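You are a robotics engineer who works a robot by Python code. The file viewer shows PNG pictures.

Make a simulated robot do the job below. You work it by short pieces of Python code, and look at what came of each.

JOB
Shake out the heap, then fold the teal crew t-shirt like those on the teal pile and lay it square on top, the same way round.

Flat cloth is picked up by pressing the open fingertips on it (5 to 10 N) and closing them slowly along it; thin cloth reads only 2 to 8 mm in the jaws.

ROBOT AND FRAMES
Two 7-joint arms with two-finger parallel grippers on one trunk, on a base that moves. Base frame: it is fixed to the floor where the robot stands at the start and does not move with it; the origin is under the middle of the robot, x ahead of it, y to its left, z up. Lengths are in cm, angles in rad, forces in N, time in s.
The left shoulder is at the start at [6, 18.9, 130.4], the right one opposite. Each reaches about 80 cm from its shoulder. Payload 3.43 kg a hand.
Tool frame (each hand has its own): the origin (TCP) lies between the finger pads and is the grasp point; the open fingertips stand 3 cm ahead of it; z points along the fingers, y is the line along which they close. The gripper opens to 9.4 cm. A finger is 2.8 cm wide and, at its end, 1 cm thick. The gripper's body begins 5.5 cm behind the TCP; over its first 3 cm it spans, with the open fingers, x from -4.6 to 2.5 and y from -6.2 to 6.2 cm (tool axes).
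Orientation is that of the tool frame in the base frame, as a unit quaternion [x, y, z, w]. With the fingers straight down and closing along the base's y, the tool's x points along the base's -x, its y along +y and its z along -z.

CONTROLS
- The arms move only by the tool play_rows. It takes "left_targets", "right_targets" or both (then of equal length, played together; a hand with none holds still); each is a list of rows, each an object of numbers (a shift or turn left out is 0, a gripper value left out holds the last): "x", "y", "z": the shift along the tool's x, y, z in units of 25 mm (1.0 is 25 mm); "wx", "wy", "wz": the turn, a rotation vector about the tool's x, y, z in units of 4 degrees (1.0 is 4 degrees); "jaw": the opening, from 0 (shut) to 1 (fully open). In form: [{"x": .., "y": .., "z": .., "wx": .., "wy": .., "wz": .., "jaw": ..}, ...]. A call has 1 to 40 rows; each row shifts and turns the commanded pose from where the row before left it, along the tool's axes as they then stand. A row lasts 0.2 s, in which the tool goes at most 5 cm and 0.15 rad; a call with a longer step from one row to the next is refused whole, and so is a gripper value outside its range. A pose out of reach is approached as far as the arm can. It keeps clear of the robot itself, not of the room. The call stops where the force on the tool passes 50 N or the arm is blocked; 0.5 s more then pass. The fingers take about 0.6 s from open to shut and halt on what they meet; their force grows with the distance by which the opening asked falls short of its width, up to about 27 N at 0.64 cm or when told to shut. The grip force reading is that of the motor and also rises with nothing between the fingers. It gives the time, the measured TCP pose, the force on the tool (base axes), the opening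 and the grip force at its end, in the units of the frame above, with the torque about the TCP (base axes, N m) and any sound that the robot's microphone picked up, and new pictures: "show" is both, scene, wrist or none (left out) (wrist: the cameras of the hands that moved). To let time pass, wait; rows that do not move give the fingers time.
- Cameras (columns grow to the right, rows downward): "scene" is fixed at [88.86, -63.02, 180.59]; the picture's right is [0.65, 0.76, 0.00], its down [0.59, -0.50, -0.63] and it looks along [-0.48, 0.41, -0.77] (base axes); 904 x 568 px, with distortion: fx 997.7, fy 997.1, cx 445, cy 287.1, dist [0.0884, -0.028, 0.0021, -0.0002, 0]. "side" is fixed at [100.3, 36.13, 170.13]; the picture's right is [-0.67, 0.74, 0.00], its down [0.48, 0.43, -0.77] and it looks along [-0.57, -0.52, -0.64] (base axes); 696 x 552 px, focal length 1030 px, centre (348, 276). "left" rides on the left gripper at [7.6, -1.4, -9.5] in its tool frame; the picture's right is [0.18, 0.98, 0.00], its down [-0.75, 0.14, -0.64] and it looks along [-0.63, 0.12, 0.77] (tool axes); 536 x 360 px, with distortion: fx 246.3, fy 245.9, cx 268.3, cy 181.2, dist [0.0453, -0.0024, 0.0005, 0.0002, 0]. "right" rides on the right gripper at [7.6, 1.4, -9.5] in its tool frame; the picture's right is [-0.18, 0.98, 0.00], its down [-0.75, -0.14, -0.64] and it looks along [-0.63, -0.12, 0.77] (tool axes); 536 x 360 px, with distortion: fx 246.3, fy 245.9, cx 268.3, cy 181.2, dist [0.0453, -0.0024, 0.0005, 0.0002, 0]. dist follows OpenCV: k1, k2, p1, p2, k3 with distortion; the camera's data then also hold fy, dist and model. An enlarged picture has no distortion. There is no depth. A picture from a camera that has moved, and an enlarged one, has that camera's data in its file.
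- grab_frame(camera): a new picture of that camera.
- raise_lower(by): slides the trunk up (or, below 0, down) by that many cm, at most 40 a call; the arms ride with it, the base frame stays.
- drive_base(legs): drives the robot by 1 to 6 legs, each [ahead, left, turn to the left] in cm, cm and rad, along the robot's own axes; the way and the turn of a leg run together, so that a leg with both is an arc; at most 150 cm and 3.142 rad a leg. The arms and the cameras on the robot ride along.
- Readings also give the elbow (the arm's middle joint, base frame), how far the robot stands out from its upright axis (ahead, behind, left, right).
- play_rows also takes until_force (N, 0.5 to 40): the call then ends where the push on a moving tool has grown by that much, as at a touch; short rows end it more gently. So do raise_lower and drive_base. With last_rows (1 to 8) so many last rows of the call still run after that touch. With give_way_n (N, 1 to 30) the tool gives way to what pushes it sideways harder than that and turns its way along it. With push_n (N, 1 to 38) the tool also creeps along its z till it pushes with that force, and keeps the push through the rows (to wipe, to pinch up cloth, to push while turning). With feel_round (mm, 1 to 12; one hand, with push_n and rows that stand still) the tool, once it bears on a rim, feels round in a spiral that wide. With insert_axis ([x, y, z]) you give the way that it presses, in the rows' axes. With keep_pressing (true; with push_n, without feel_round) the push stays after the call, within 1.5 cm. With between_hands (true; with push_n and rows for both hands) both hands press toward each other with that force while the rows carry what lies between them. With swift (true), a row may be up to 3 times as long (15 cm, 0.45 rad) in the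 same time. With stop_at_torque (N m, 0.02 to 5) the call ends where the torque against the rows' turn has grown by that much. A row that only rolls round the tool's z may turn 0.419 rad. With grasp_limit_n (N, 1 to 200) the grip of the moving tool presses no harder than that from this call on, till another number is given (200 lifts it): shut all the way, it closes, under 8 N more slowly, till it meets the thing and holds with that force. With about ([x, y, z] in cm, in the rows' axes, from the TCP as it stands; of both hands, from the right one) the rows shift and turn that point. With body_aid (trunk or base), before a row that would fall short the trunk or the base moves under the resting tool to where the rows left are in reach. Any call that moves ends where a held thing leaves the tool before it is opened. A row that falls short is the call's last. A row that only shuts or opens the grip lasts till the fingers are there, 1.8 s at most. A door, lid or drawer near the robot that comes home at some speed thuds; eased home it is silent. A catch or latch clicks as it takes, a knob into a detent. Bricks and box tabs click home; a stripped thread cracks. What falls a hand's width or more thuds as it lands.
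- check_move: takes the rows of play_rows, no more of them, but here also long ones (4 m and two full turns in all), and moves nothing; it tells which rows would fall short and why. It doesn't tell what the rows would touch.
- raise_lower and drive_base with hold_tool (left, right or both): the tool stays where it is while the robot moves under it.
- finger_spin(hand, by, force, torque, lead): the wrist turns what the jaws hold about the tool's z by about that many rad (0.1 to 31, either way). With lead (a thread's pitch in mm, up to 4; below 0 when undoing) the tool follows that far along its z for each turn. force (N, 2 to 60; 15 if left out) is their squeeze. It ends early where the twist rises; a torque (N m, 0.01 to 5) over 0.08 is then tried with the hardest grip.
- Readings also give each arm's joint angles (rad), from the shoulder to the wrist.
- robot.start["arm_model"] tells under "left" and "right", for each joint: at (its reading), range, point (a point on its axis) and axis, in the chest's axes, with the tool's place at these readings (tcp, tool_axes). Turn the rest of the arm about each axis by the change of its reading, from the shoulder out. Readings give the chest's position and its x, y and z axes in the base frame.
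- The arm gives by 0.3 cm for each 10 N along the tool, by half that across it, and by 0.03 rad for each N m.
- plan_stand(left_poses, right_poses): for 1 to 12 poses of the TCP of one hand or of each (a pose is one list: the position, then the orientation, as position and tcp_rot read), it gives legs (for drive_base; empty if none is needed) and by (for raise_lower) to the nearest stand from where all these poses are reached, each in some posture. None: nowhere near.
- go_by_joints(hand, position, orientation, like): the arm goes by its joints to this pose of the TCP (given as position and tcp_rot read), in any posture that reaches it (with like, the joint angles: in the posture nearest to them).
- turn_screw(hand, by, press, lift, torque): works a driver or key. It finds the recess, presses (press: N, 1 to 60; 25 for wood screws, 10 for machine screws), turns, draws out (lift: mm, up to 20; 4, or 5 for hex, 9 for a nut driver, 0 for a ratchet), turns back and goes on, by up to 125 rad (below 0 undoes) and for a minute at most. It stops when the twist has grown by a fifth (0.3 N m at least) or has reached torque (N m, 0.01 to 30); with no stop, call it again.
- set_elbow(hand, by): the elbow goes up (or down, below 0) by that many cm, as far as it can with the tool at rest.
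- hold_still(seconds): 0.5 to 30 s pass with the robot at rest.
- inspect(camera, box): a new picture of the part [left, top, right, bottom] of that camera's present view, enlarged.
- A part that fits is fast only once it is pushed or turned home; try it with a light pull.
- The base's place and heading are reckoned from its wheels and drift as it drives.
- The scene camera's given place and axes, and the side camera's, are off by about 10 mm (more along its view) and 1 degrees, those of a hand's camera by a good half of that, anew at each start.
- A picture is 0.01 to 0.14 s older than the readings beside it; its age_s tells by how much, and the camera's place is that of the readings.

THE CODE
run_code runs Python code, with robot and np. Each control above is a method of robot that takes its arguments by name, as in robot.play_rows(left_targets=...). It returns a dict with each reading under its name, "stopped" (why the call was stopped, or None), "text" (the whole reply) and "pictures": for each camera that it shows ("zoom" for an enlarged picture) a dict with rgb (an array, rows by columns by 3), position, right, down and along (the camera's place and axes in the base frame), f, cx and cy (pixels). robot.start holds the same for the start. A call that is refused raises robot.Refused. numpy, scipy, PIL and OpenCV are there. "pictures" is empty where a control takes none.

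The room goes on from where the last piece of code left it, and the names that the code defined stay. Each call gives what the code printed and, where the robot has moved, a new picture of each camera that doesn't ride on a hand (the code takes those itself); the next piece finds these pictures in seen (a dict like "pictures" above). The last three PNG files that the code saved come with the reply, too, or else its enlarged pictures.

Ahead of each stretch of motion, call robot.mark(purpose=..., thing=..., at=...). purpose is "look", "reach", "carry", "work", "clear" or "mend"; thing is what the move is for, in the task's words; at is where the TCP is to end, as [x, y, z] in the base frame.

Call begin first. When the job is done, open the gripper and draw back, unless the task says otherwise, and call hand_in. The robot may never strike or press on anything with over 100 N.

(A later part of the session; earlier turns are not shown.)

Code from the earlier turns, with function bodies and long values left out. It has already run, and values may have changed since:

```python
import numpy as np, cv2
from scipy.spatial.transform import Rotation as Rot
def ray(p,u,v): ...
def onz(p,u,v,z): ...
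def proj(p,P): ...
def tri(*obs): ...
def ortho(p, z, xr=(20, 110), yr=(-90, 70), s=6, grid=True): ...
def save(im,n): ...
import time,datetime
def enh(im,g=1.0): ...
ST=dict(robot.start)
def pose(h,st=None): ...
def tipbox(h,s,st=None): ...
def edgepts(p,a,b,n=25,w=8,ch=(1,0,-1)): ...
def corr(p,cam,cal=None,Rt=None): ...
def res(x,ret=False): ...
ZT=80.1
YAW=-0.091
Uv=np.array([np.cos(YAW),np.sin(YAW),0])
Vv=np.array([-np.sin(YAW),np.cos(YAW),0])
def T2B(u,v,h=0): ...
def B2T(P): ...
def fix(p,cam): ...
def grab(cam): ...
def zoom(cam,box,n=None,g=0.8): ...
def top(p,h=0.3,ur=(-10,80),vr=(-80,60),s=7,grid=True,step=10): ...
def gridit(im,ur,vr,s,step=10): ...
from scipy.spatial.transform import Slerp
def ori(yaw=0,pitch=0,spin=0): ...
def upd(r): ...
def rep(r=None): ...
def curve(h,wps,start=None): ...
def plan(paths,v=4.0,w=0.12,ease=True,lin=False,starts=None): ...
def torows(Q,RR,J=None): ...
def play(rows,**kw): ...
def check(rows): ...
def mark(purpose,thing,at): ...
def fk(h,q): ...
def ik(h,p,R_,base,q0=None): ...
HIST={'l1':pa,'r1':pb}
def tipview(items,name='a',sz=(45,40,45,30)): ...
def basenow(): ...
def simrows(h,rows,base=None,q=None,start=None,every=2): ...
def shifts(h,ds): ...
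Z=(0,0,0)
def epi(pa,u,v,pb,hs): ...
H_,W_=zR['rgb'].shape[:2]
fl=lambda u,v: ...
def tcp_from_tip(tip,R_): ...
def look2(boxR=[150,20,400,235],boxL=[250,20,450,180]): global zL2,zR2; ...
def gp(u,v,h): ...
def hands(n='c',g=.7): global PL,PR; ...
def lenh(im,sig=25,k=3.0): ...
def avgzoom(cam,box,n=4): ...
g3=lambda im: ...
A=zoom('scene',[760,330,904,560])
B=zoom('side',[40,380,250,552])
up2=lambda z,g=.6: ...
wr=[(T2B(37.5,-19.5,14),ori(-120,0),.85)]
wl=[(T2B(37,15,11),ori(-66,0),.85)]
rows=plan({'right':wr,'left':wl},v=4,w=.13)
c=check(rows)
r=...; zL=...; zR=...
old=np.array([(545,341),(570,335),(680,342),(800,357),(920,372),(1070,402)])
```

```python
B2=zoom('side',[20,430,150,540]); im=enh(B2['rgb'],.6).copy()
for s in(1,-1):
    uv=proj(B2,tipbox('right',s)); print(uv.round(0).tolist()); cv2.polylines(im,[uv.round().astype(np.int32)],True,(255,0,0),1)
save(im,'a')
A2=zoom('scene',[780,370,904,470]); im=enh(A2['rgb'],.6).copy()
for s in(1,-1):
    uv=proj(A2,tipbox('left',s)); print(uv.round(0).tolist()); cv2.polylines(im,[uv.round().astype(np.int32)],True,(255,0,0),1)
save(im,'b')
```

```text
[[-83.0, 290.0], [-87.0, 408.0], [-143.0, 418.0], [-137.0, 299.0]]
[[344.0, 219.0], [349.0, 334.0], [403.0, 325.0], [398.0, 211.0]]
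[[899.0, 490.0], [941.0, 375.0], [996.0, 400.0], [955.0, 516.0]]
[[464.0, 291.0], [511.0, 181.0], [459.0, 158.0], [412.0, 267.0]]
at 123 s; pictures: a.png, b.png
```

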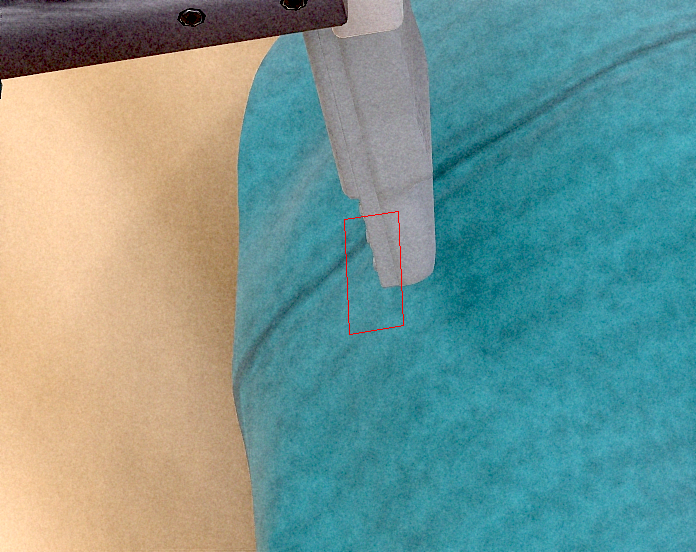

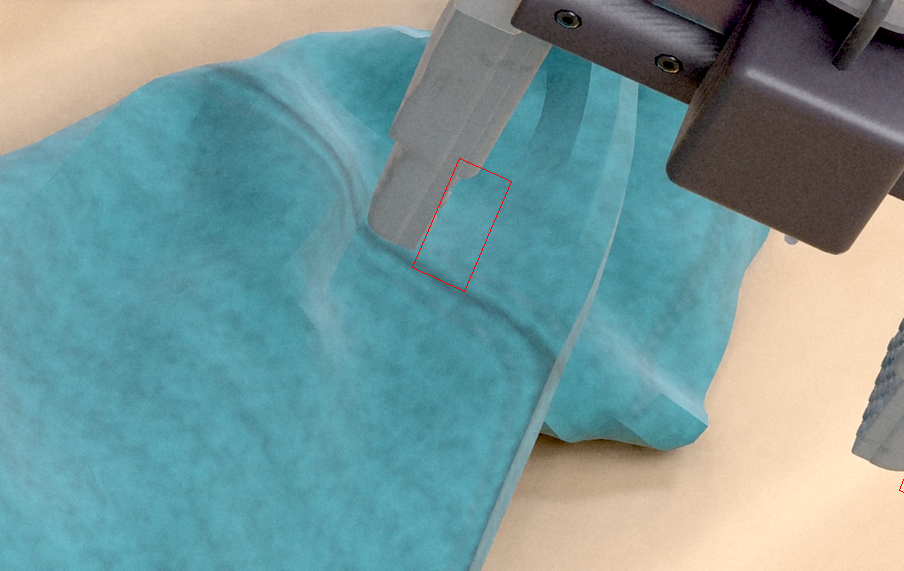

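```python
X,e=tri((B2,236-33,385+47),(zR,*fl(510,281))); print(B2T(X).round(1),e)
X,e=tri((A2,558+51,362+42),(zL,*fl(535,485))); print(B2T(X).round(1),e)
seamS=np.array([(236,385),(255,350),(300,302),(345,260),(440,178),(560,100),(690,35)],float)+[-33,47]
for uv in((530,258),(580,208),(640,157),(700,105),(745,72)):
    o,d=ray(zR,*fl(*uv)); best=None
    for t in np.arange(10,30,.05):
        q=proj(B2,o+d*t); e=abs(np.interp(q[0],seamS[:,0],seamS[:,1])-q[1])
        if best is None or e<best[0]: best=(round(e,1),B2T(o+d*t).round(1))
    print(uv,best)
for uv in((545,440),(560,350),(575,230)): print([B2T(onz(zL,*fl(*uv),ZT+h)).round(1) for h in(1.5,2.5)])
for uv in((520,330),(545,420),(565,500),(585,610)): print([B2T(onz(zR,*fl(*uv),ZT+h)).round(1) for h in(3,4.5)])
```

```text
[ 36.1 -21.9   3.5] [0.15, 0.15]
[36.  16.6  2.4] [0.15, 0.15]
(530, 258) (np.float64(0.5), array([ 35.7, -21.8,   4.1]))
(580, 208) (np.float64(0.1), array([ 34.2, -21.6,   5.3]))
(640, 157) (np.float64(0.4), array([ 32.4, -21.3,   6.1]))
(700, 105) (np.float64(0.1), array([ 30.4, -21.3,   6.6]))
(745, 72) (np.float64(0.3), array([ 28.7, -21.3,   6.7]))
[array([36.6, 15.4,  1.5]), array([36.4, 15.8,  2.5])]
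[array([37.5, 13.4,  1.5]), array([37.3, 13.8,  2.5])]
[array([39.1, 10.3,  1.5]), array([38.8, 10.9,  2.5])]
[array([ 36.8, -20.9,   3. ]), array([ 37.2, -20.3,   4.5])]
[array([ 37.8, -18.7,   3. ]), array([ 38.1, -18.3,   4.5])]
[array([ 38.6, -17.1,   3. ]), array([ 38.9, -16.8,   4.5])]
[array([ 39.7, -15.2,   3. ]), array([ 39.9, -15.1,   4.5])]
at 123 s; pictures: none, as the robot has not moved
```

```python
nR=0.866*Uv-0.5*Vv; nL=0.9*Uv+0.44*Vv
gR=T2B(37.4,-19.7,2.5+3)-0.2*nR; gL=T2B(37.45,13.5,0.7+3)-0.6*nL
mark('reach','teal crew t-shirt (shoulders)',gR)
rows=plan({'right':[(gR+[0,0,4],ori(-120,0),.68),(gR,None)],'left':[(gL+[0,0,3.5],ori(-64,0),.72),(gL,None)]},v=2.2); c=check(rows); print(c)
if 'every row' in c:
    r=play(rows); rep(r)
    zL=zoom('left',[130,10,410,220]); zR=zoom('right',[130,0,410,210]); im1=np.vstack([up2(zL),up2(zR)])
    save(cv2.resize(im1,None,fx=.7,fy=.7,interpolation=cv2.INTER_AREA),'a')
```

```text
every row is in reach
stopped: None | sound: []
left T [37.  13.2  3.8] z [-0.  0. -1.] y [0.93 0.36 0.  ] F [-0.1, -0.5, 2.1] w 6.79 g 0.0 q [-0.12, 1.216, 0.571, 1.061, -0.003, 0.293, -0.991]
right T [ 37.2 -19.7   5.6] z [-0. -0. -1.] y [ 0.82 -0.58  0.  ] F [0.2, 0.4, 0.7] w 6.47 g 0.2 q [-0.002, 1.016, 0.944, 0.778, -0.012, 0.401, 2.108]
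t 124.6 base [27.7, -3.55, -0.083] chest [27.72, -3.38, 130.67]
at 125 s; pictures: scene, side, a.png
```

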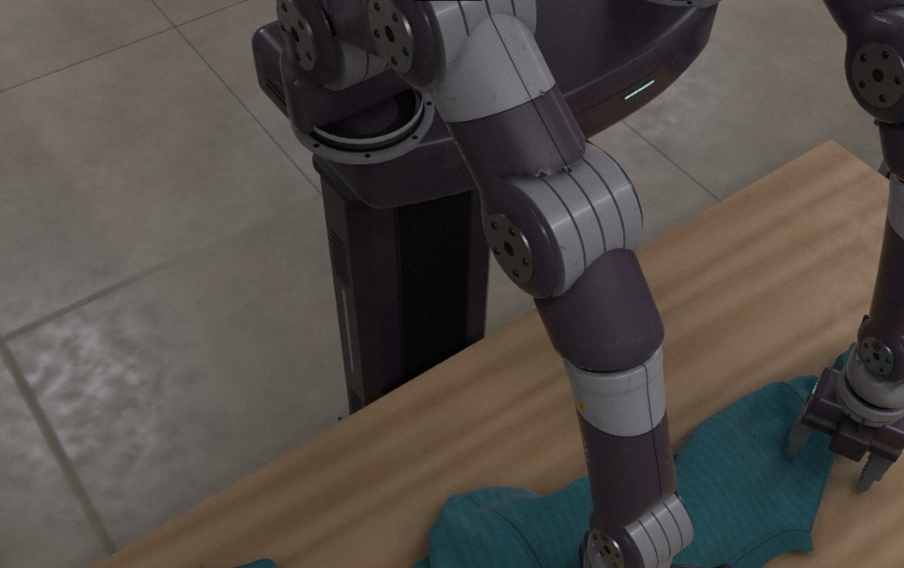

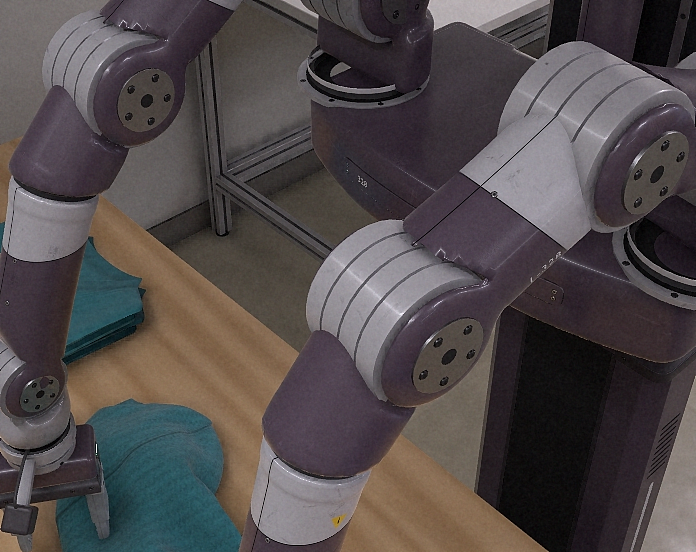

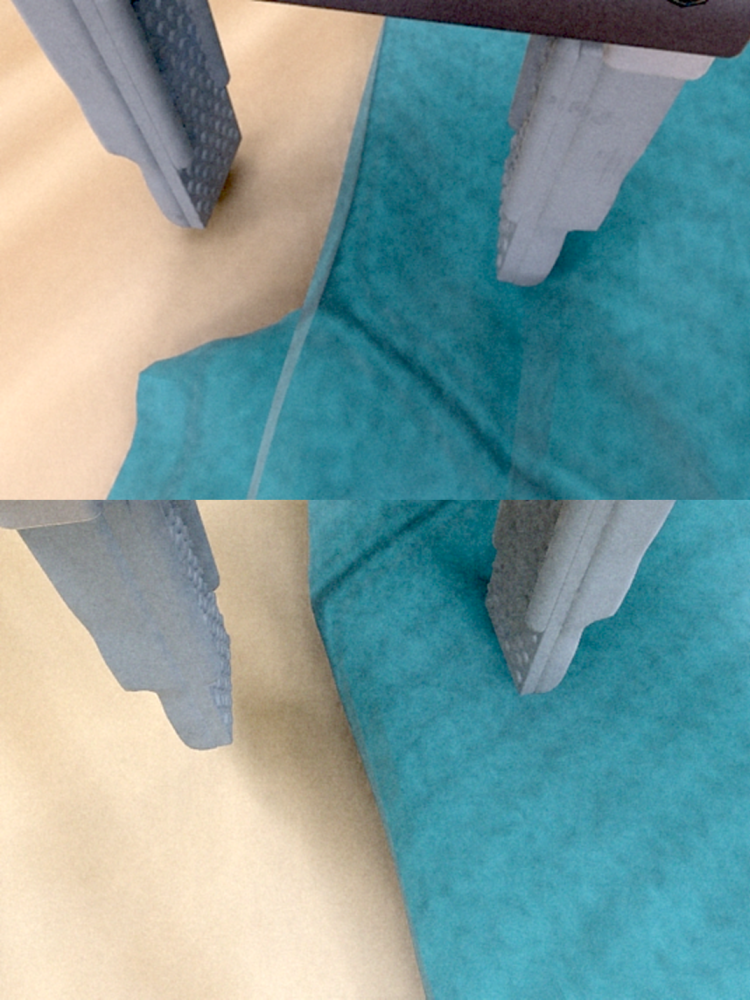

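```python
n=8
rl=[{'jaw':float(j)} for j in np.linspace(.72,0,n+1)[1:]]+[{'jaw':0.}]
rr=[{'jaw':float(j),'y':0.8/2.5/n,'z':0.5/2.5/n} for j in np.linspace(.68,0,n+1)[1:]]+[{'jaw':0.}]
r=play({'left':rl,'right':rr}); rep(r)
zL=zoom('left',[130,10,410,220]); zR=zoom('right',[130,0,410,210]); im1=np.vstack([up2(zL),up2(zR)])
save(cv2.resize(im1,None,fx=.7,fy=.7,interpolation=cv2.INTER_AREA),'a')
```

```text
stopped: None | sound: []
left T [36.9 13.2  3.7] z [ 0.  0. -1.] y [0.93 0.36 0.  ] F [0.0, -0.1, 0.4] w 0.31 g 27.4 q [-0.122, 1.216, 0.572, 1.063, -0.01, 0.286, -0.983]
right T [ 37.9 -20.    5. ] z [-0. -0. -1.] y [ 0.82 -0.58 -0.  ] F [0.0, 0.1, 0.0] w 0.0 g 20.9 q [0.005, 1.065, 0.908, 0.745, -0.012, 0.428, 2.101]
t 126.5 base [27.7, -3.55, -0.083] chest [27.76, -3.39, 130.67]
at 127 s; pictures: scene, side, a.png
```

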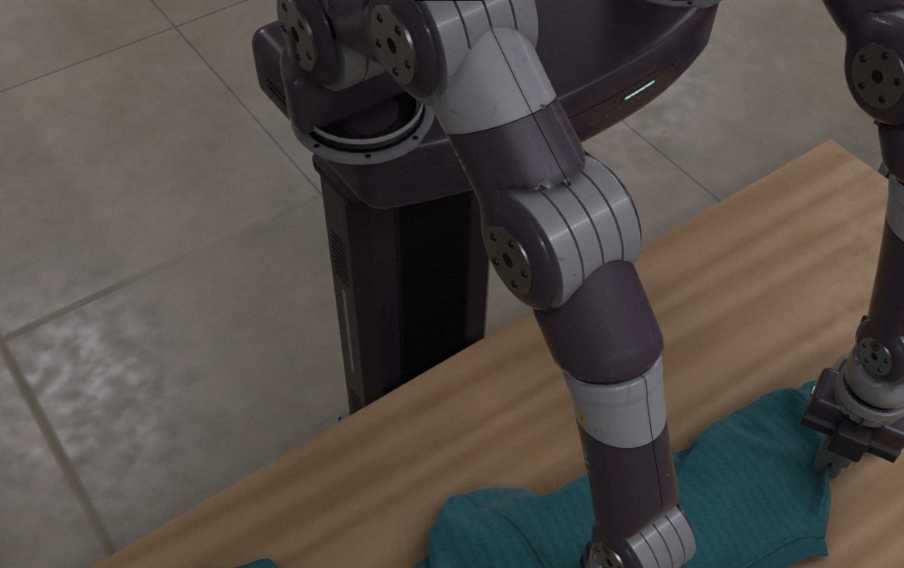

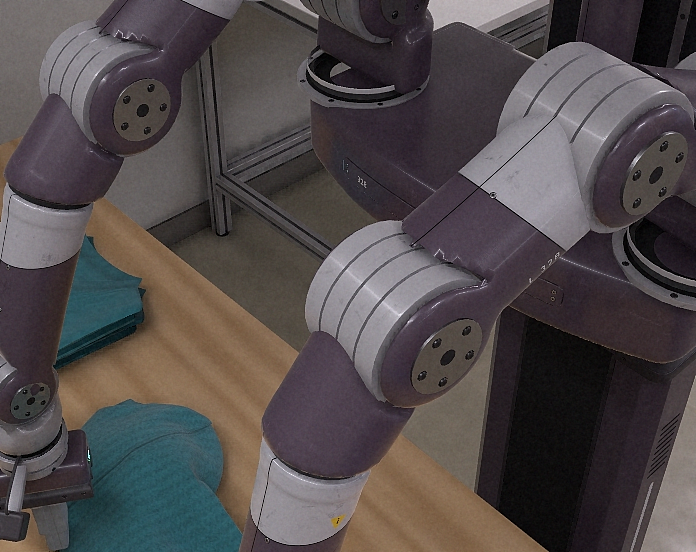

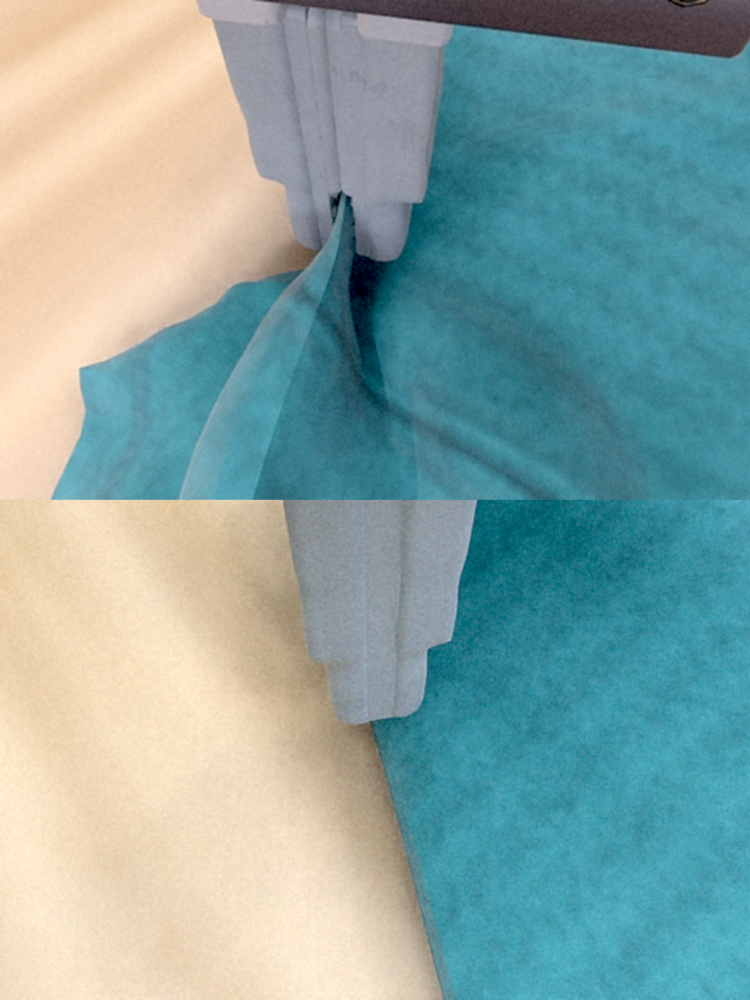

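```python
gR=T2B(37.9,-19.7,5.2)-0.1*nR
mark('mend','teal crew t-shirt (shoulder)',gR-[0,0,1.4])
rows=plan({'right':[(gR+[0,0,3.0],ori(-120,0),.3),(gR+[0,0,2.0],None,.66),(gR,None,.66)]},v=1.3)
r=play(rows)
r=play({'right':[{'z':.3/2.5}]*6},until_force=2.0); rep(r)
zR=zoom('right',[130,0,410,210]); save(up2(zR),'a')
```

```text
stopped: stopped in row 5 (right hand): the force on the tool changed by as much as was asked; the commanded pose now lies on the row's line, as far along as the tool got | sound: []
left T [36.9 13.2  3.7] z [ 0.  0. -1.] y [0.93 0.36 0.  ] F [-0.1, -0.2, 0.5] w 0.31 g 27.4 q [-0.122, 1.218, 0.572, 1.061, -0.01, 0.288, -0.983]
right T [ 37.8 -19.7   4.5] z [-0.  0. -1.] y [ 0.82 -0.58 -0.  ] F [0.0, 0.0, 2.1] w 6.2 g 0.0 q [0.002, 1.084, 0.899, 0.742, 0.003, 0.415, 2.091]
t 129.9 base [27.7, -3.55, -0.083] chest [27.74, -3.38, 130.67]
at 130 s; pictures: scene, side, a.png
```

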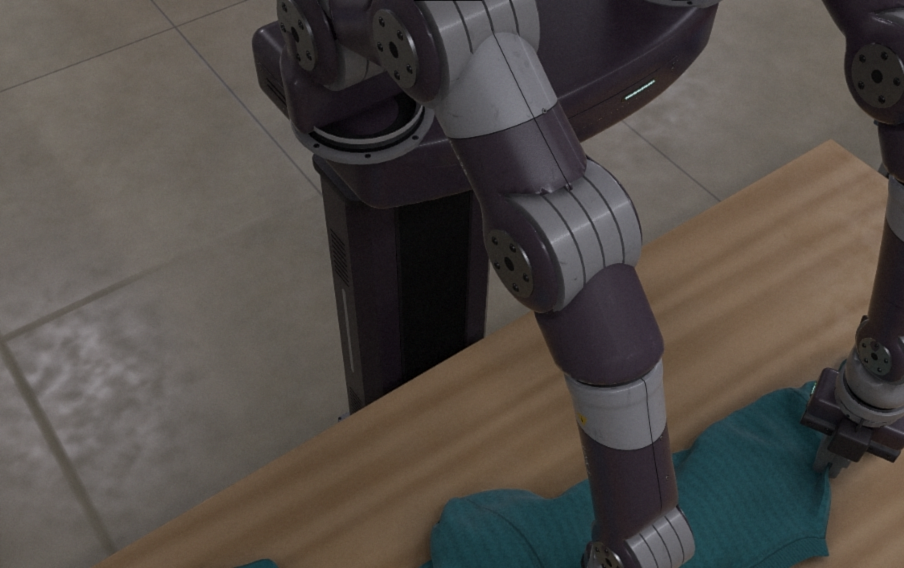

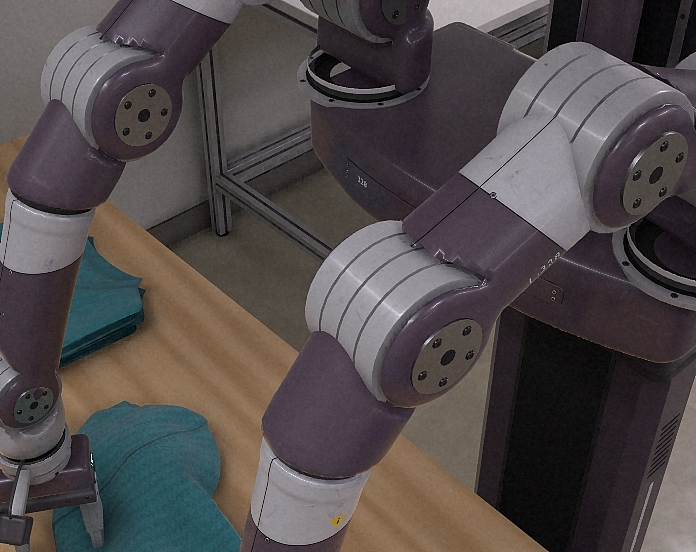

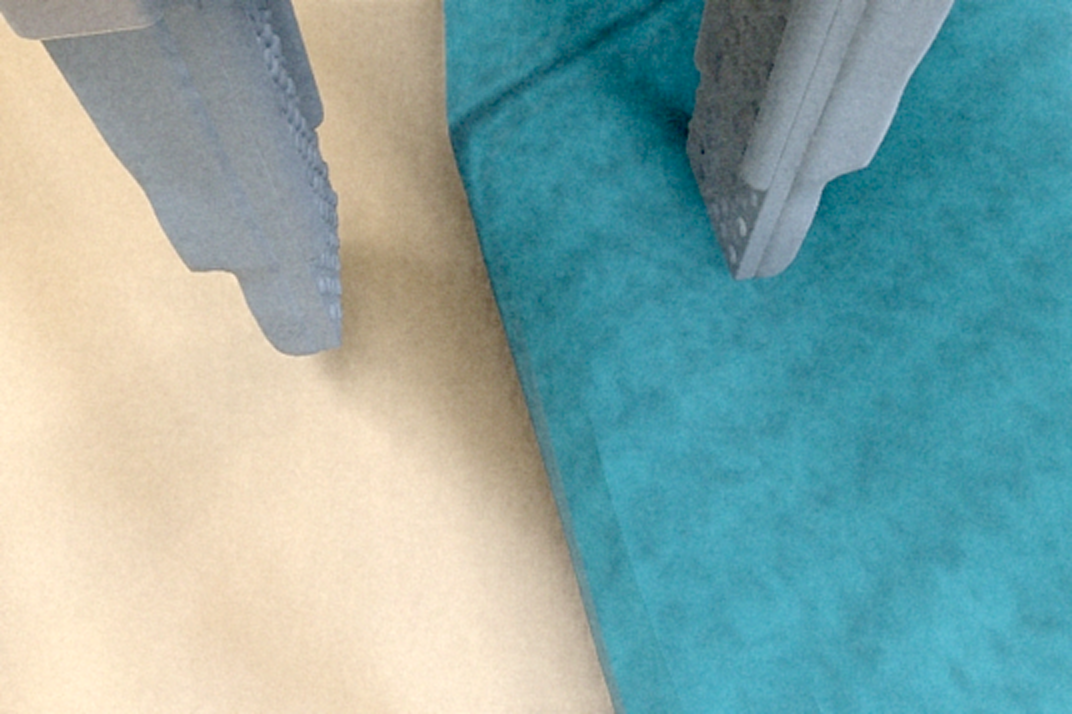

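```python
r=play({'right':[{'wx':0.8,'z':0.02}]*3},about=[0,-3.1,3]); rep(r)
print([B2T(tipbox('right',s).mean(0)).round(2) for s in(1,-1)])
zR=zoom('right',[130,0,410,210]); save(up2(zR),'a')
n=8
rr=[{'jaw':float(j)} for j in np.linspace(.66,0,n+1)[1:]]+[{'jaw':0.}]
r=play({'right':rr}); rep(r)
zR=zoom('right',[130,0,410,210]); save(up2(zR),'b')
```

```text
stopped: None | sound: []
left T [36.9 13.2  3.7] z [ 0.  0. -1.] y [0.93 0.36 0.  ] F [0.0, -0.1, 0.4] w 0.31 g 26.5 q [-0.122, 1.216, 0.572, 1.063, -0.01, 0.286, -0.983]
right T [ 38.2 -19.9   3.8] z [-0.14  0.1  -0.99] y [ 0.81 -0.57 -0.17] F [0.1, 0.4, 2.3] w 6.2 g 0.1 q [0.044, 1.255, 0.731, 0.637, 0.126, 0.668, 1.944]
t 130.8 base [27.7, -3.55, -0.083] chest [27.76, -3.4, 130.67]
[array([ 40.87, -21.43,   0.28]), array([ 34.71, -17.89,   1.49])]
stopped: None | sound: []
left T [36.9 13.2  3.7] z [ 0.  0. -1.] y [0.93 0.36 0.  ] F [-0.1, -0.3, 0.4] w 0.31 g 26.7 q [-0.122, 1.216, 0.572, 1.063, -0.01, 0.286, -0.983]
right T [ 38.2 -19.9   3.8] z [-0.13  0.1  -0.99] y [ 0.81 -0.57 -0.16] F [-0.2, 0.4, 0.1] w 0.23 g 20.1 q [0.045, 1.251, 0.733, 0.639, 0.129, 0.665, 1.944]
t 134.4 base [27.7, -3.55, -0.083] chest [27.76, -3.38, 130.67]
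at 134 s; pictures: scene, side, a.png, b.png
```

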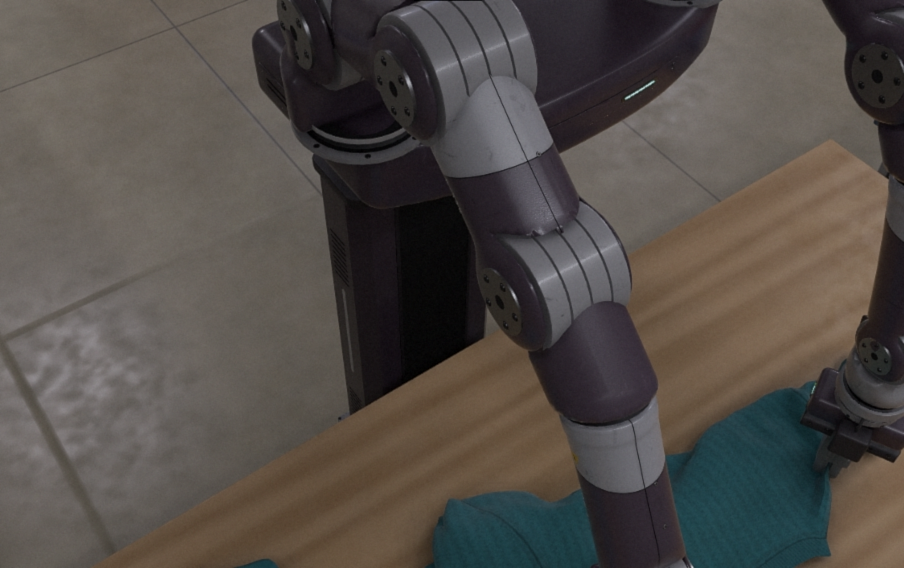

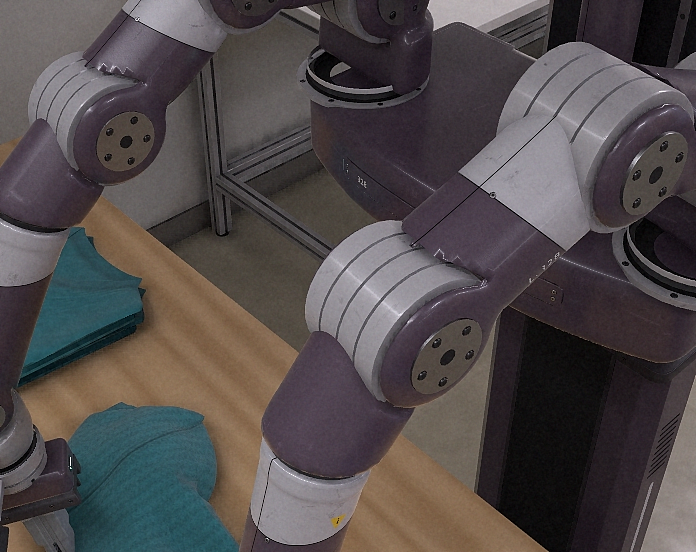

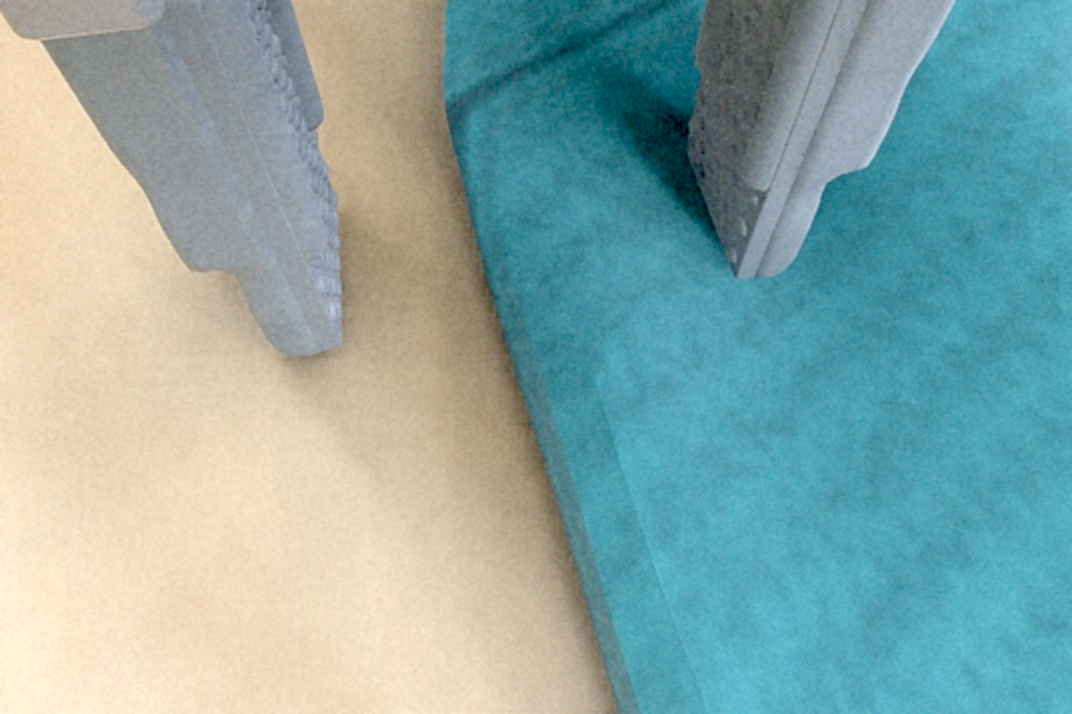

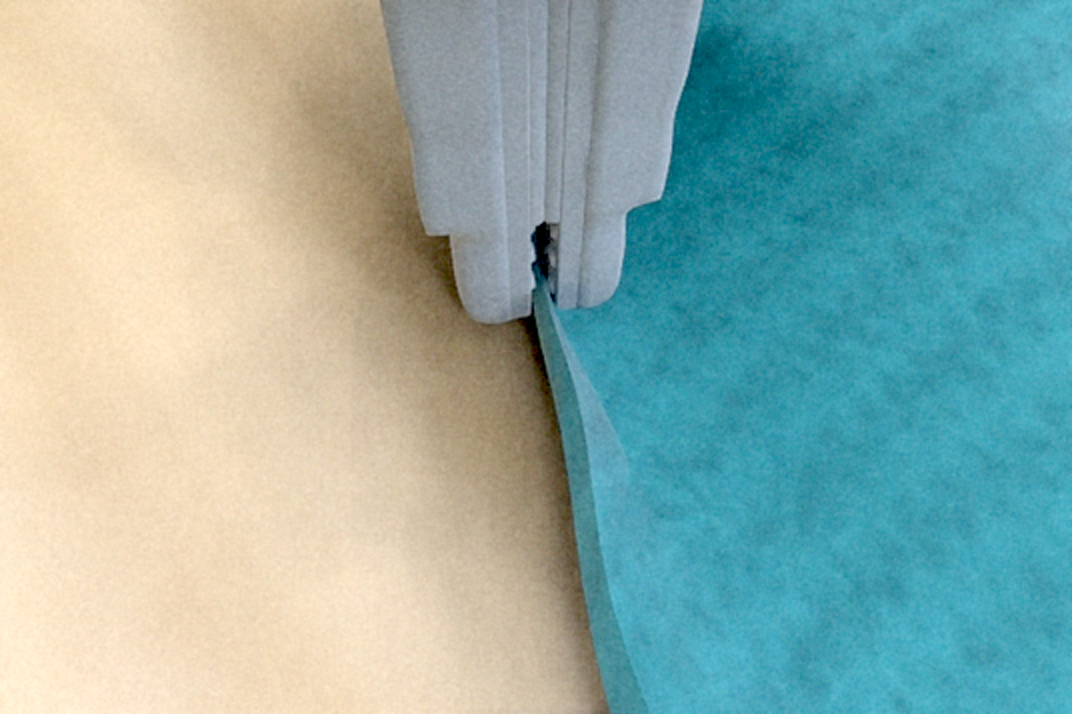

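```python
def tp(u,v,h,R_,d=2.3): return T2B(u,v,h)-d*R_.apply([0,0,1])   # TCP for a grip point near the fingertips
def two(seq):
    "seq: list of (left(u,v,h),Rl,right(u,v,h),Rr)"
    return {'left':[(tp(*a,Ra),Ra) for a,Ra,b,Rb in seq],'right':[(tp(*b,Rb),Rb) for a,Ra,b,Rb in seq]}
seq=[((36,13.3,22),ori(0,3,-82),(36.5,-19.7,22),ori(0,3,-102)),((35,13.4,50),ori(0,30,-90),(35,-19.8,50),ori(0,30,-90)),((35,13.4,76),ori(0,65,-90),(35,-19.8,76),ori(0,65,-90))]
P=two(seq); rows=plan(P,v=4,w=.13); c=check(rows); print(len(rows['left']),c); simrows('left',rows['left'],every=4)
if 'every row' in c:
    mark('work','shake out the t-shirt',P['right'][-1][0])
    r=play(rows); rep(r); hands()
```

```text
20 every row is in reach
0 [37. 13.  5.] [-0.13  1.17  0.58  1.1  -0.01  0.29 -1.  ] 0.0
4 [36. 13. 20.] [-0.13  0.65  0.62  1.48 -0.02  0.34 -1.22] 0.0
8 [35. 13. 36.] [-0.16  0.14  0.57  1.81 -0.13  0.37 -1.23] 0.0
12 [34. 13. 52.] [-0.18 -0.23  0.41  1.94 -0.18  0.51 -1.26] 0.0
16 [33. 13. 68.] [-0.24 -0.28 -0.03  2.07 -0.38  0.52 -1.1 ] 0.0
19 [33. 13. 77.] [-0.27 -0.28 -0.17  2.01 -0.49  0.52 -1.03] 0.0
stopped: None | sound: []
left T [32.7 13.4 77.1] z [ 0.9  -0.08 -0.42] y [ 0.42 -0.04  0.91] F [0.3, -0.6, -0.8] w 0.31 g 26.9 q [-0.258, -0.328, -0.098, 1.981, -0.489, 0.517, -1.028]
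right T [ 33.  -19.7  77. ] z [ 0.9  -0.08 -0.42] y [ 0.42 -0.04  0.91] F [0.4, 0.5, 0.4] w 0.23 g 19.3 q [0.003, -0.328, -0.122, 2.002, 0.007, 0.456, 1.562]
t 139.0 base [27.7, -3.55, -0.083] chest [27.46, -3.33, 130.98]
at 139 s; pictures: scene, side, c.png
```

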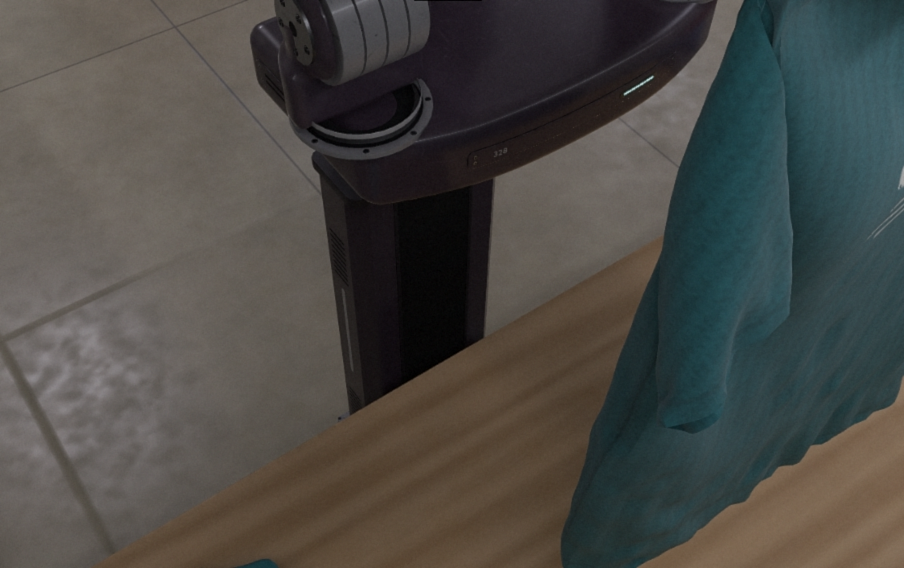

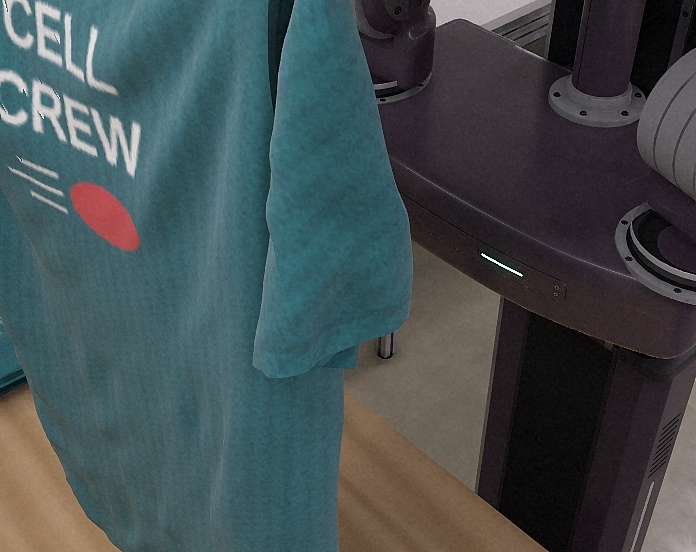

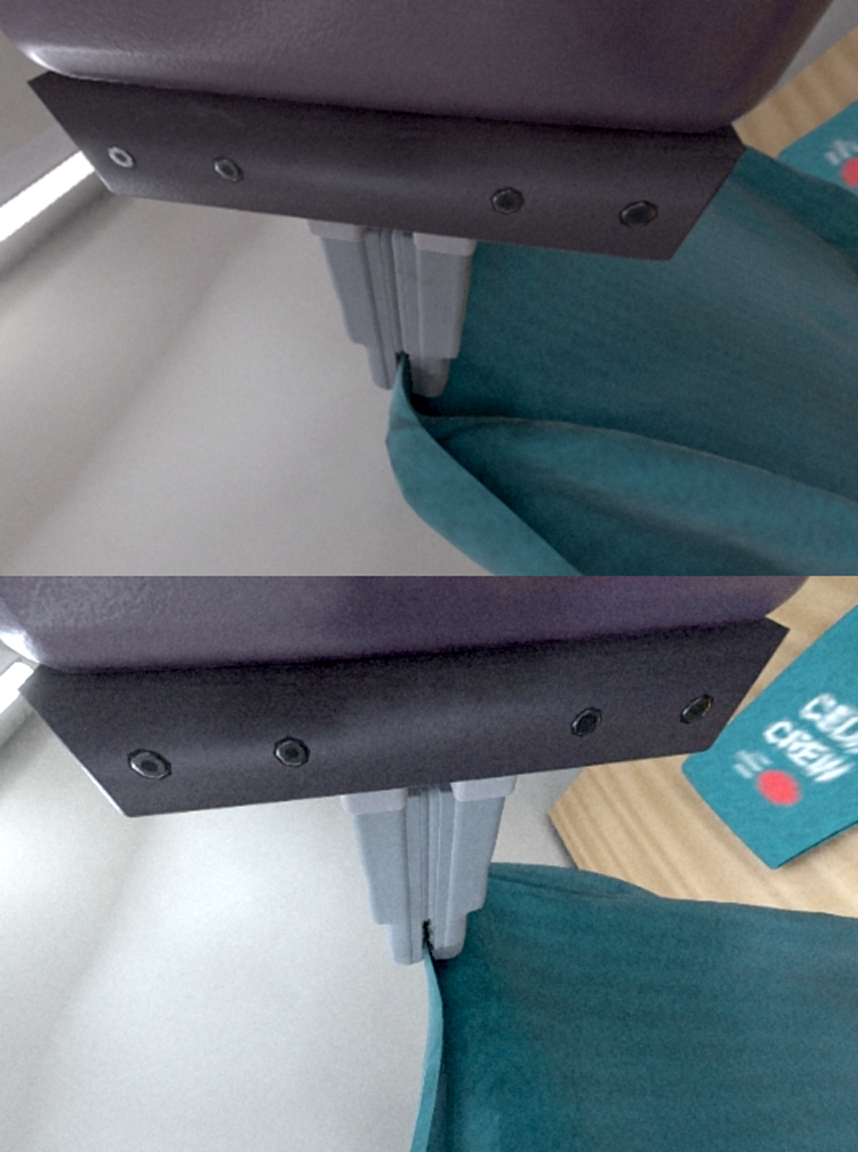

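```python
ds=[(7,0,3),(5,0,0),Z,(-8,0,-6),Z,(10,0,6),Z,(-10,0,-6),Z,(6,0,4),(-3,0,-1),(-3,0,0),Z]
rows={'right':shifts('right',ds),'left':shifts('left',ds)}; c=check(rows); print(c)
if 'every row' in c:
    mark('work','shake out the t-shirt',pose('right')[0]+4*Uv)
    r=play(rows,swift=True); rep(r); time.sleep(2); hands()
```

```text
every row is in reach
stopped: None | sound: []
left T [37.6 13.4 76.7] z [ 0.9  -0.08 -0.43] y [ 0.42 -0.04  0.9 ] F [0.7, -0.5, -1.1] w 0.31 g 27.9 q [-0.209, -0.23, -0.052, 1.868, -0.435, 0.466, -1.091]
right T [ 37.8 -19.7  76.7] z [ 0.9  -0.08 -0.43] y [ 0.43 -0.04  0.9 ] F [1.1, 0.8, 0.4] w 0.23 g 20.0 q [0.0, -0.234, -0.061, 1.876, 0.002, 0.428, 1.567]
t 144.7 base [27.74, -3.56, -0.083] chest [28.12, -3.44, 130.96]
at 147 s; pictures: scene, side, c.png
```

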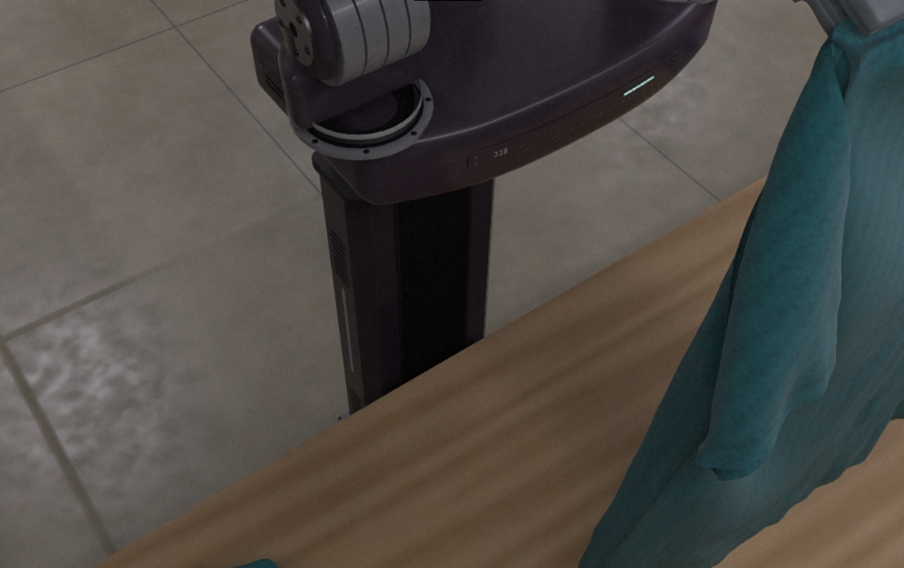

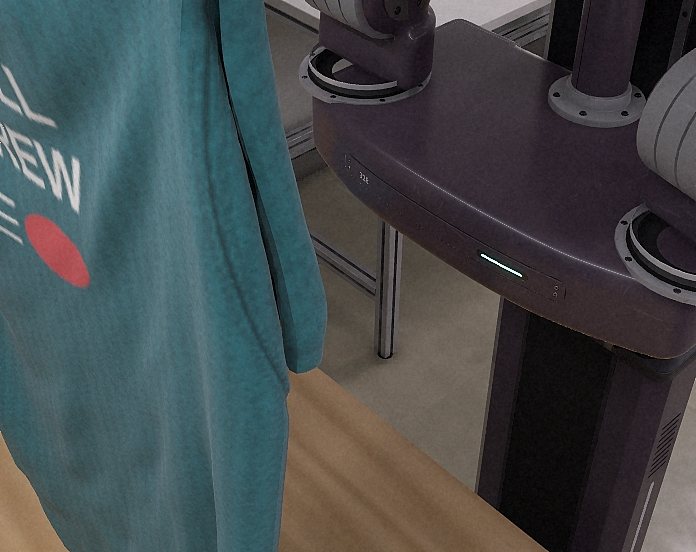

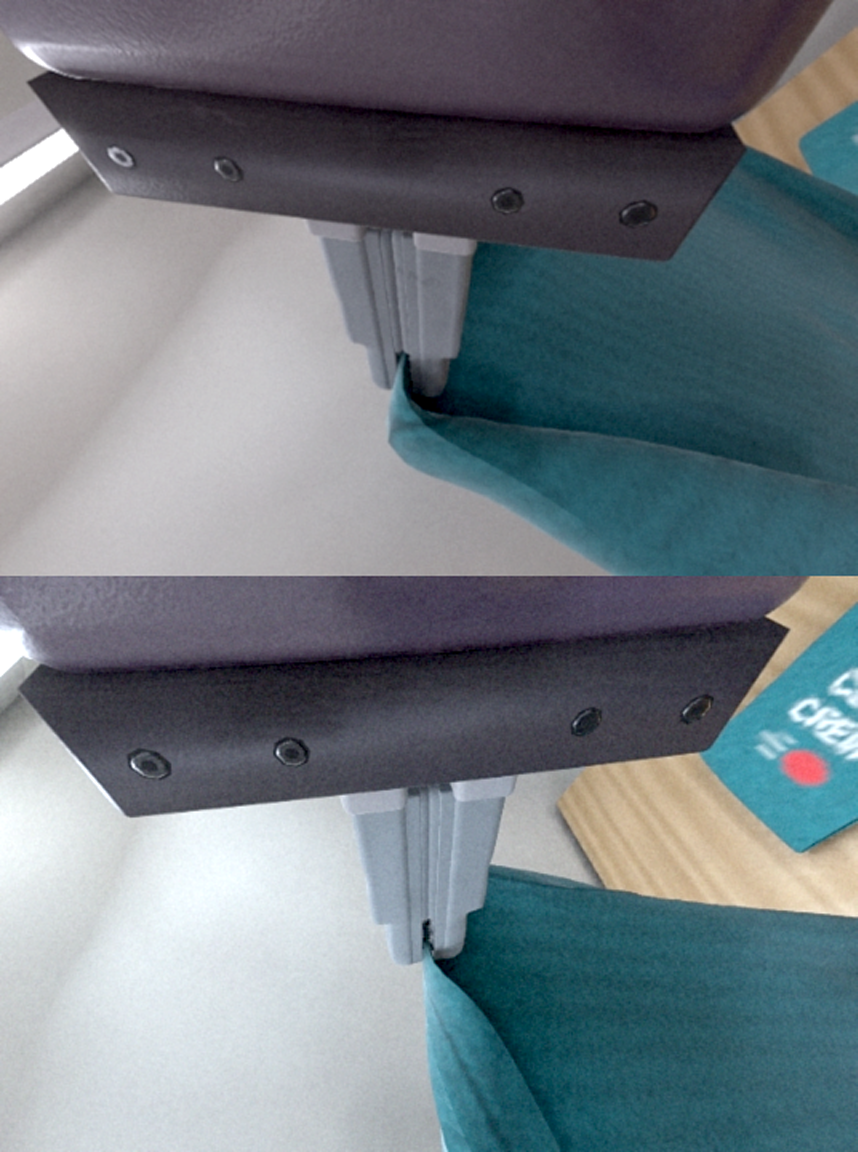

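```python
UC=29.0; HW=16.6
def shoulder(h,base):
    a=np.radians(base[2]); s=1 if h=='left' else -1
    return np.array([base[0]+5.9*np.cos(a)-s*18.9*np.sin(a), base[1]+5.9*np.sin(a)+s*18.9*np.cos(a)])
def armpose(h,base,u,v,hh,pitch,jawyaw=0,d=2.3,daz=0):
    sh=shoulder(h,base); az=np.degrees(np.arctan2(v-sh[1],u-sh[0]))+daz; R_=ori(az,pitch,jawyaw-az); return tp(u,v,hh,R_,d),R_
def tryk(h,base,items,q=None):
    q=q if q is not None else ST[h+'_joint angles']
    for it in items:
        p,R_=armpose(h,base,*it); q,e=ik(h,p,R_,base,q); print(h,it,q.round(2),round(e,2))
    return q
B1=(-10,-43,45,131)
ql=tryk('left',B1,[(UC-HW,-30,72,50),(UC-HW,-28,63,38),(UC-HW,-10,47,20),(UC-HW,8,30,15)])
qr=tryk('right',B1,[(UC+HW,-30,72,55),(UC+HW,-28,63,45),(UC+HW,-10,47,40),(UC+HW,8,30,50)])
B2=(-10,-4,45,131)
ql=tryk('left',B2,[(UC-HW,8,30,15),(UC-HW,24,15,5),(UC-HW,37,2,10)],ql)
qr=tryk('right',B2,[(UC+HW,8,30,50),(UC+HW,8,30,20),(UC+HW,24,15,25),(UC+HW,37,2,35),(UC+HW,34,2,35),(UC+HW,31,2,30)],qr)
zR=zoom('right',[215,90,315,170]); save(up2(zR),'a')
```

```text
left (12.399999999999999, -30, 72, 50) [-0.93 -0.28 -0.41  2.17 -0.    0.8   0.14] 0.0
left (12.399999999999999, -28, 63, 38) [-0.87 -0.24 -0.34  2.3  -0.    0.76  0.08] 0.0
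left (12.399999999999999, -10, 47, 20) [-0.33  0.1  -0.16  2.31 -0.    0.54 -0.45] 0.0
left (12.399999999999999, 8, 30, 15) [ 0.03  0.71 -0.04  1.92 -0.    0.29 -0.81] 0.0
right (45.6, -30, 72, 55) [ 0.26 -0.14 -0.05  1.81  0.01  0.56  0.52] 0.0
right (45.6, -28, 63, 45) [ 0.22 -0.06  0.02  1.87  0.01  0.52  0.56] 0.0
right (45.6, -10, 47, 40) [-0.05  0.43  0.13  1.61  0.01  0.27  0.82] 0.0
right (45.6, 8, 30, 50) [-0.22  1.13  0.14  0.98  0.15  0.02  0.86] 0.0
left (12.399999999999999, 8, 30, 15) [-0.96  0.41  0.09  2.42 -0.   -0.05  0.18] 0.0
left (12.399999999999999, 24, 15, 5) [-0.47  0.92  0.17  2.07  0.   -0.1  -0.32] 0.0
left (12.399999999999999, 37, 2, 10) [-0.15  1.38  0.13  1.62  0.01 -0.16 -0.64] 0.0
right (45.6, 8, 30, 50) [ 0.28  0.39  0.6   2.1  -0.   -0.82  0.51] 0.0
right (45.6, 8, 30, 20) [0.28 0.45 0.34 1.89 0.01 0.12 0.49] 0.0
right (45.6, 24, 15, 25) [ 0.01  1.05  0.28  1.42 -0.04 -0.04  0.81] 0.0
right (45.6, 37, 2, 35) [-0.13  1.87 -0.04  0.61  0.02  0.1   0.9 ] 0.0
right (45.6, 34, 2, 35) [-0.1   1.72  0.07  0.81 -0.03 -0.06  0.92] 0.0
right (45.6, 31, 2, 30) [-0.07  1.65  0.08  0.91 -0.07 -0.02  0.93] 0.0
at 149 s; pictures: a.png
```

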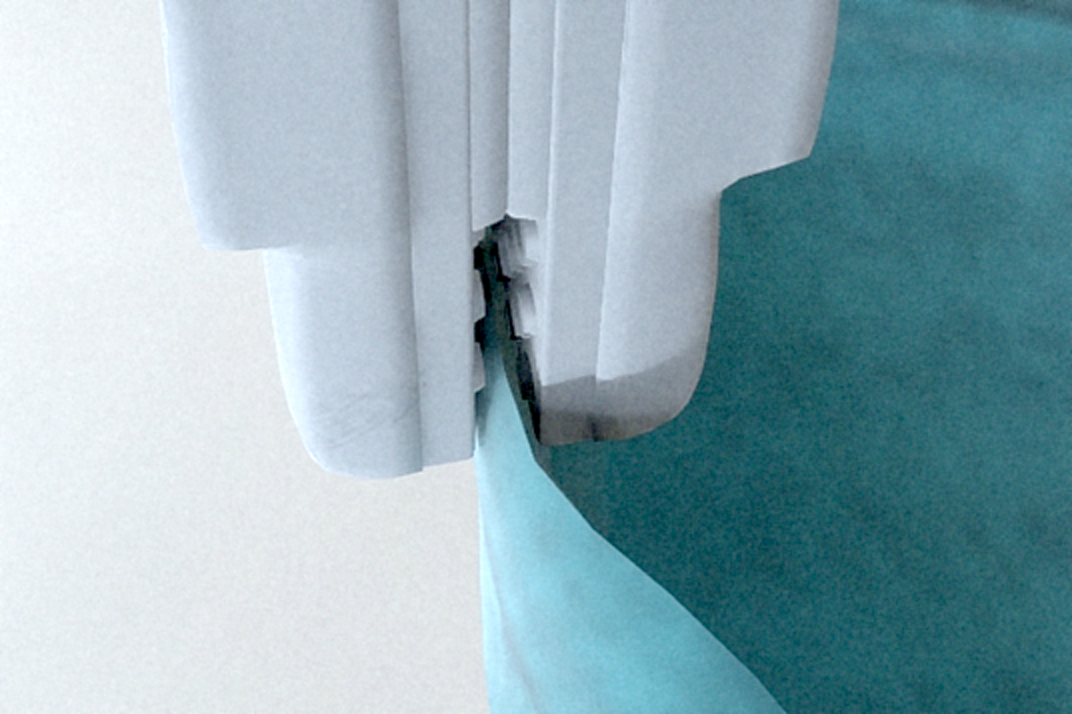

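```python
def baseT(b):
    return Rot.from_euler('z',YAW+np.radians(b[2])),T2B(b[0],b[1])*[1,1,0]
def remap(p,R_,bfrom,bto):
    Ra,ta=baseT(bfrom);Rb,tb=baseT(bto); M=Rb*Ra.inv(); return M.apply(p-ta)+tb,M*R_
def leg_to(b):
    x,y,hd=ST['robot x, y, heading']; t=T2B(b[0],b[1]); th=YAW+np.radians(b[2])-hd
    d=Rot.from_euler('z',-hd-th/2).apply([t[0]-x,t[1]-y,0])/np.sinc(th/2/np.pi); return [float(d[0]),float(d[1]),float(th)]
b0=basenow(); print(b0)
B1=(-10.5,-43,45,131)
tl=remap(*armpose('left',B1,UC-HW,-29,73,52,8),B1,b0); tr=remap(*armpose('right',B1,UC+HW,-29,73,56,-12),B1,b0)
def gpt(h,d=2.3): p,R_=pose(h); return p+d*R_.apply([0,0,1])
gl0,gr0=gpt('left'),gpt('right'); gl1=tl[0]+2.3*tl[1].apply([0,0,1]); gr1=tr[0]+2.3*tr[1].apply([0,0,1])
def pairpath(gl0,gr0,gl1,gr1,Rl0,Rr0,Rl1,Rr1,n=3):
    wl=[];wr=[]; d0=gl0-gr0;d1=gl1-gr1; a0=np.arctan2(d0[1],d0[0]);a1=a0+(np.arctan2(d1[1],d1[0])-a0+np.pi)%(2*np.pi)-np.pi
    for t in np.arange(1,n+1)/n:
        c=(gl0+gr0)/2*(1-t)+(gl1+gr1)/2*t; a=a0*(1-t)+a1*t; L=np.linalg.norm(d0[:2])*(1-t)+np.linalg.norm(d1[:2])*t; d=np.array([L*np.cos(a),L*np.sin(a),d0[2]*(1-t)+d1[2]*t])
        Rl=Slerp([0,1],Rot.concatenate([Rl0,Rl1]))(t);Rr=Slerp([0,1],Rot.concatenate([Rr0,Rr1]))(t)
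        wl.append((c+d/2-2.3*Rl.apply([0,0,1]),Rl)); wr.append((c-d/2-2.3*Rr.apply([0,0,1]),Rr))
    return {'left':wl,'right':wr}
P=pairpath(gl0,gr0,gl1,gr1,pose('left')[1],pose('right')[1],tl[1],tr[1])
rows=plan(P,v=3,w=.11); c=check(rows); print(len(rows['left']),c,leg_to(B1)); simrows('left',rows['left'],every=4); simrows('right',rows['right'],every=4)
```

```text
(np.float64(-9.033742403698586), np.float64(-0.8703767804246176), np.float64(0.4583662361046582), 130.96)
16 every row is in reach [-17.673451290072215, -39.27278848524472, 0.7773981633974483]
0 [37. 13. 77.] [-0.23 -0.22 -0.05  1.86 -0.42  0.5  -1.07] 0.0
4 [31.  9. 76.] [-0.37 -0.28 -0.1   1.85 -0.23  0.77 -0.83] 0.0
8 [25.  4. 76.] [-0.53 -0.28 -0.24  1.93 -0.08  0.92 -0.49] 0.0
12 [19. -2. 75.] [-0.74 -0.28 -0.37  2.07  0.01  0.88 -0.05] 0.0
15 [16. -6. 74.] [-0.9  -0.28 -0.42  2.16 -0.    0.78  0.25] 0.0
0 [ 38. -20.  77.] [ 0.03 -0.23 -0.06  1.87  0.04  0.43  1.5 ] 0.0
4 [ 38. -24.  76.] [ 0.14 -0.18 -0.06  1.82  0.16  0.5   1.16] 0.0
8 [ 39. -27.  75.] [ 0.21 -0.14 -0.06  1.78  0.15  0.55  0.94] 0.0
12 [ 39. -29.  75.] [ 0.24 -0.11 -0.06  1.76  0.07  0.57  0.8 ] 0.0
15 [ 39. -30.  74.] [ 0.25 -0.11 -0.06  1.76  0.01  0.57  0.74] 0.0
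at 149 s; pictures: scene, side
```

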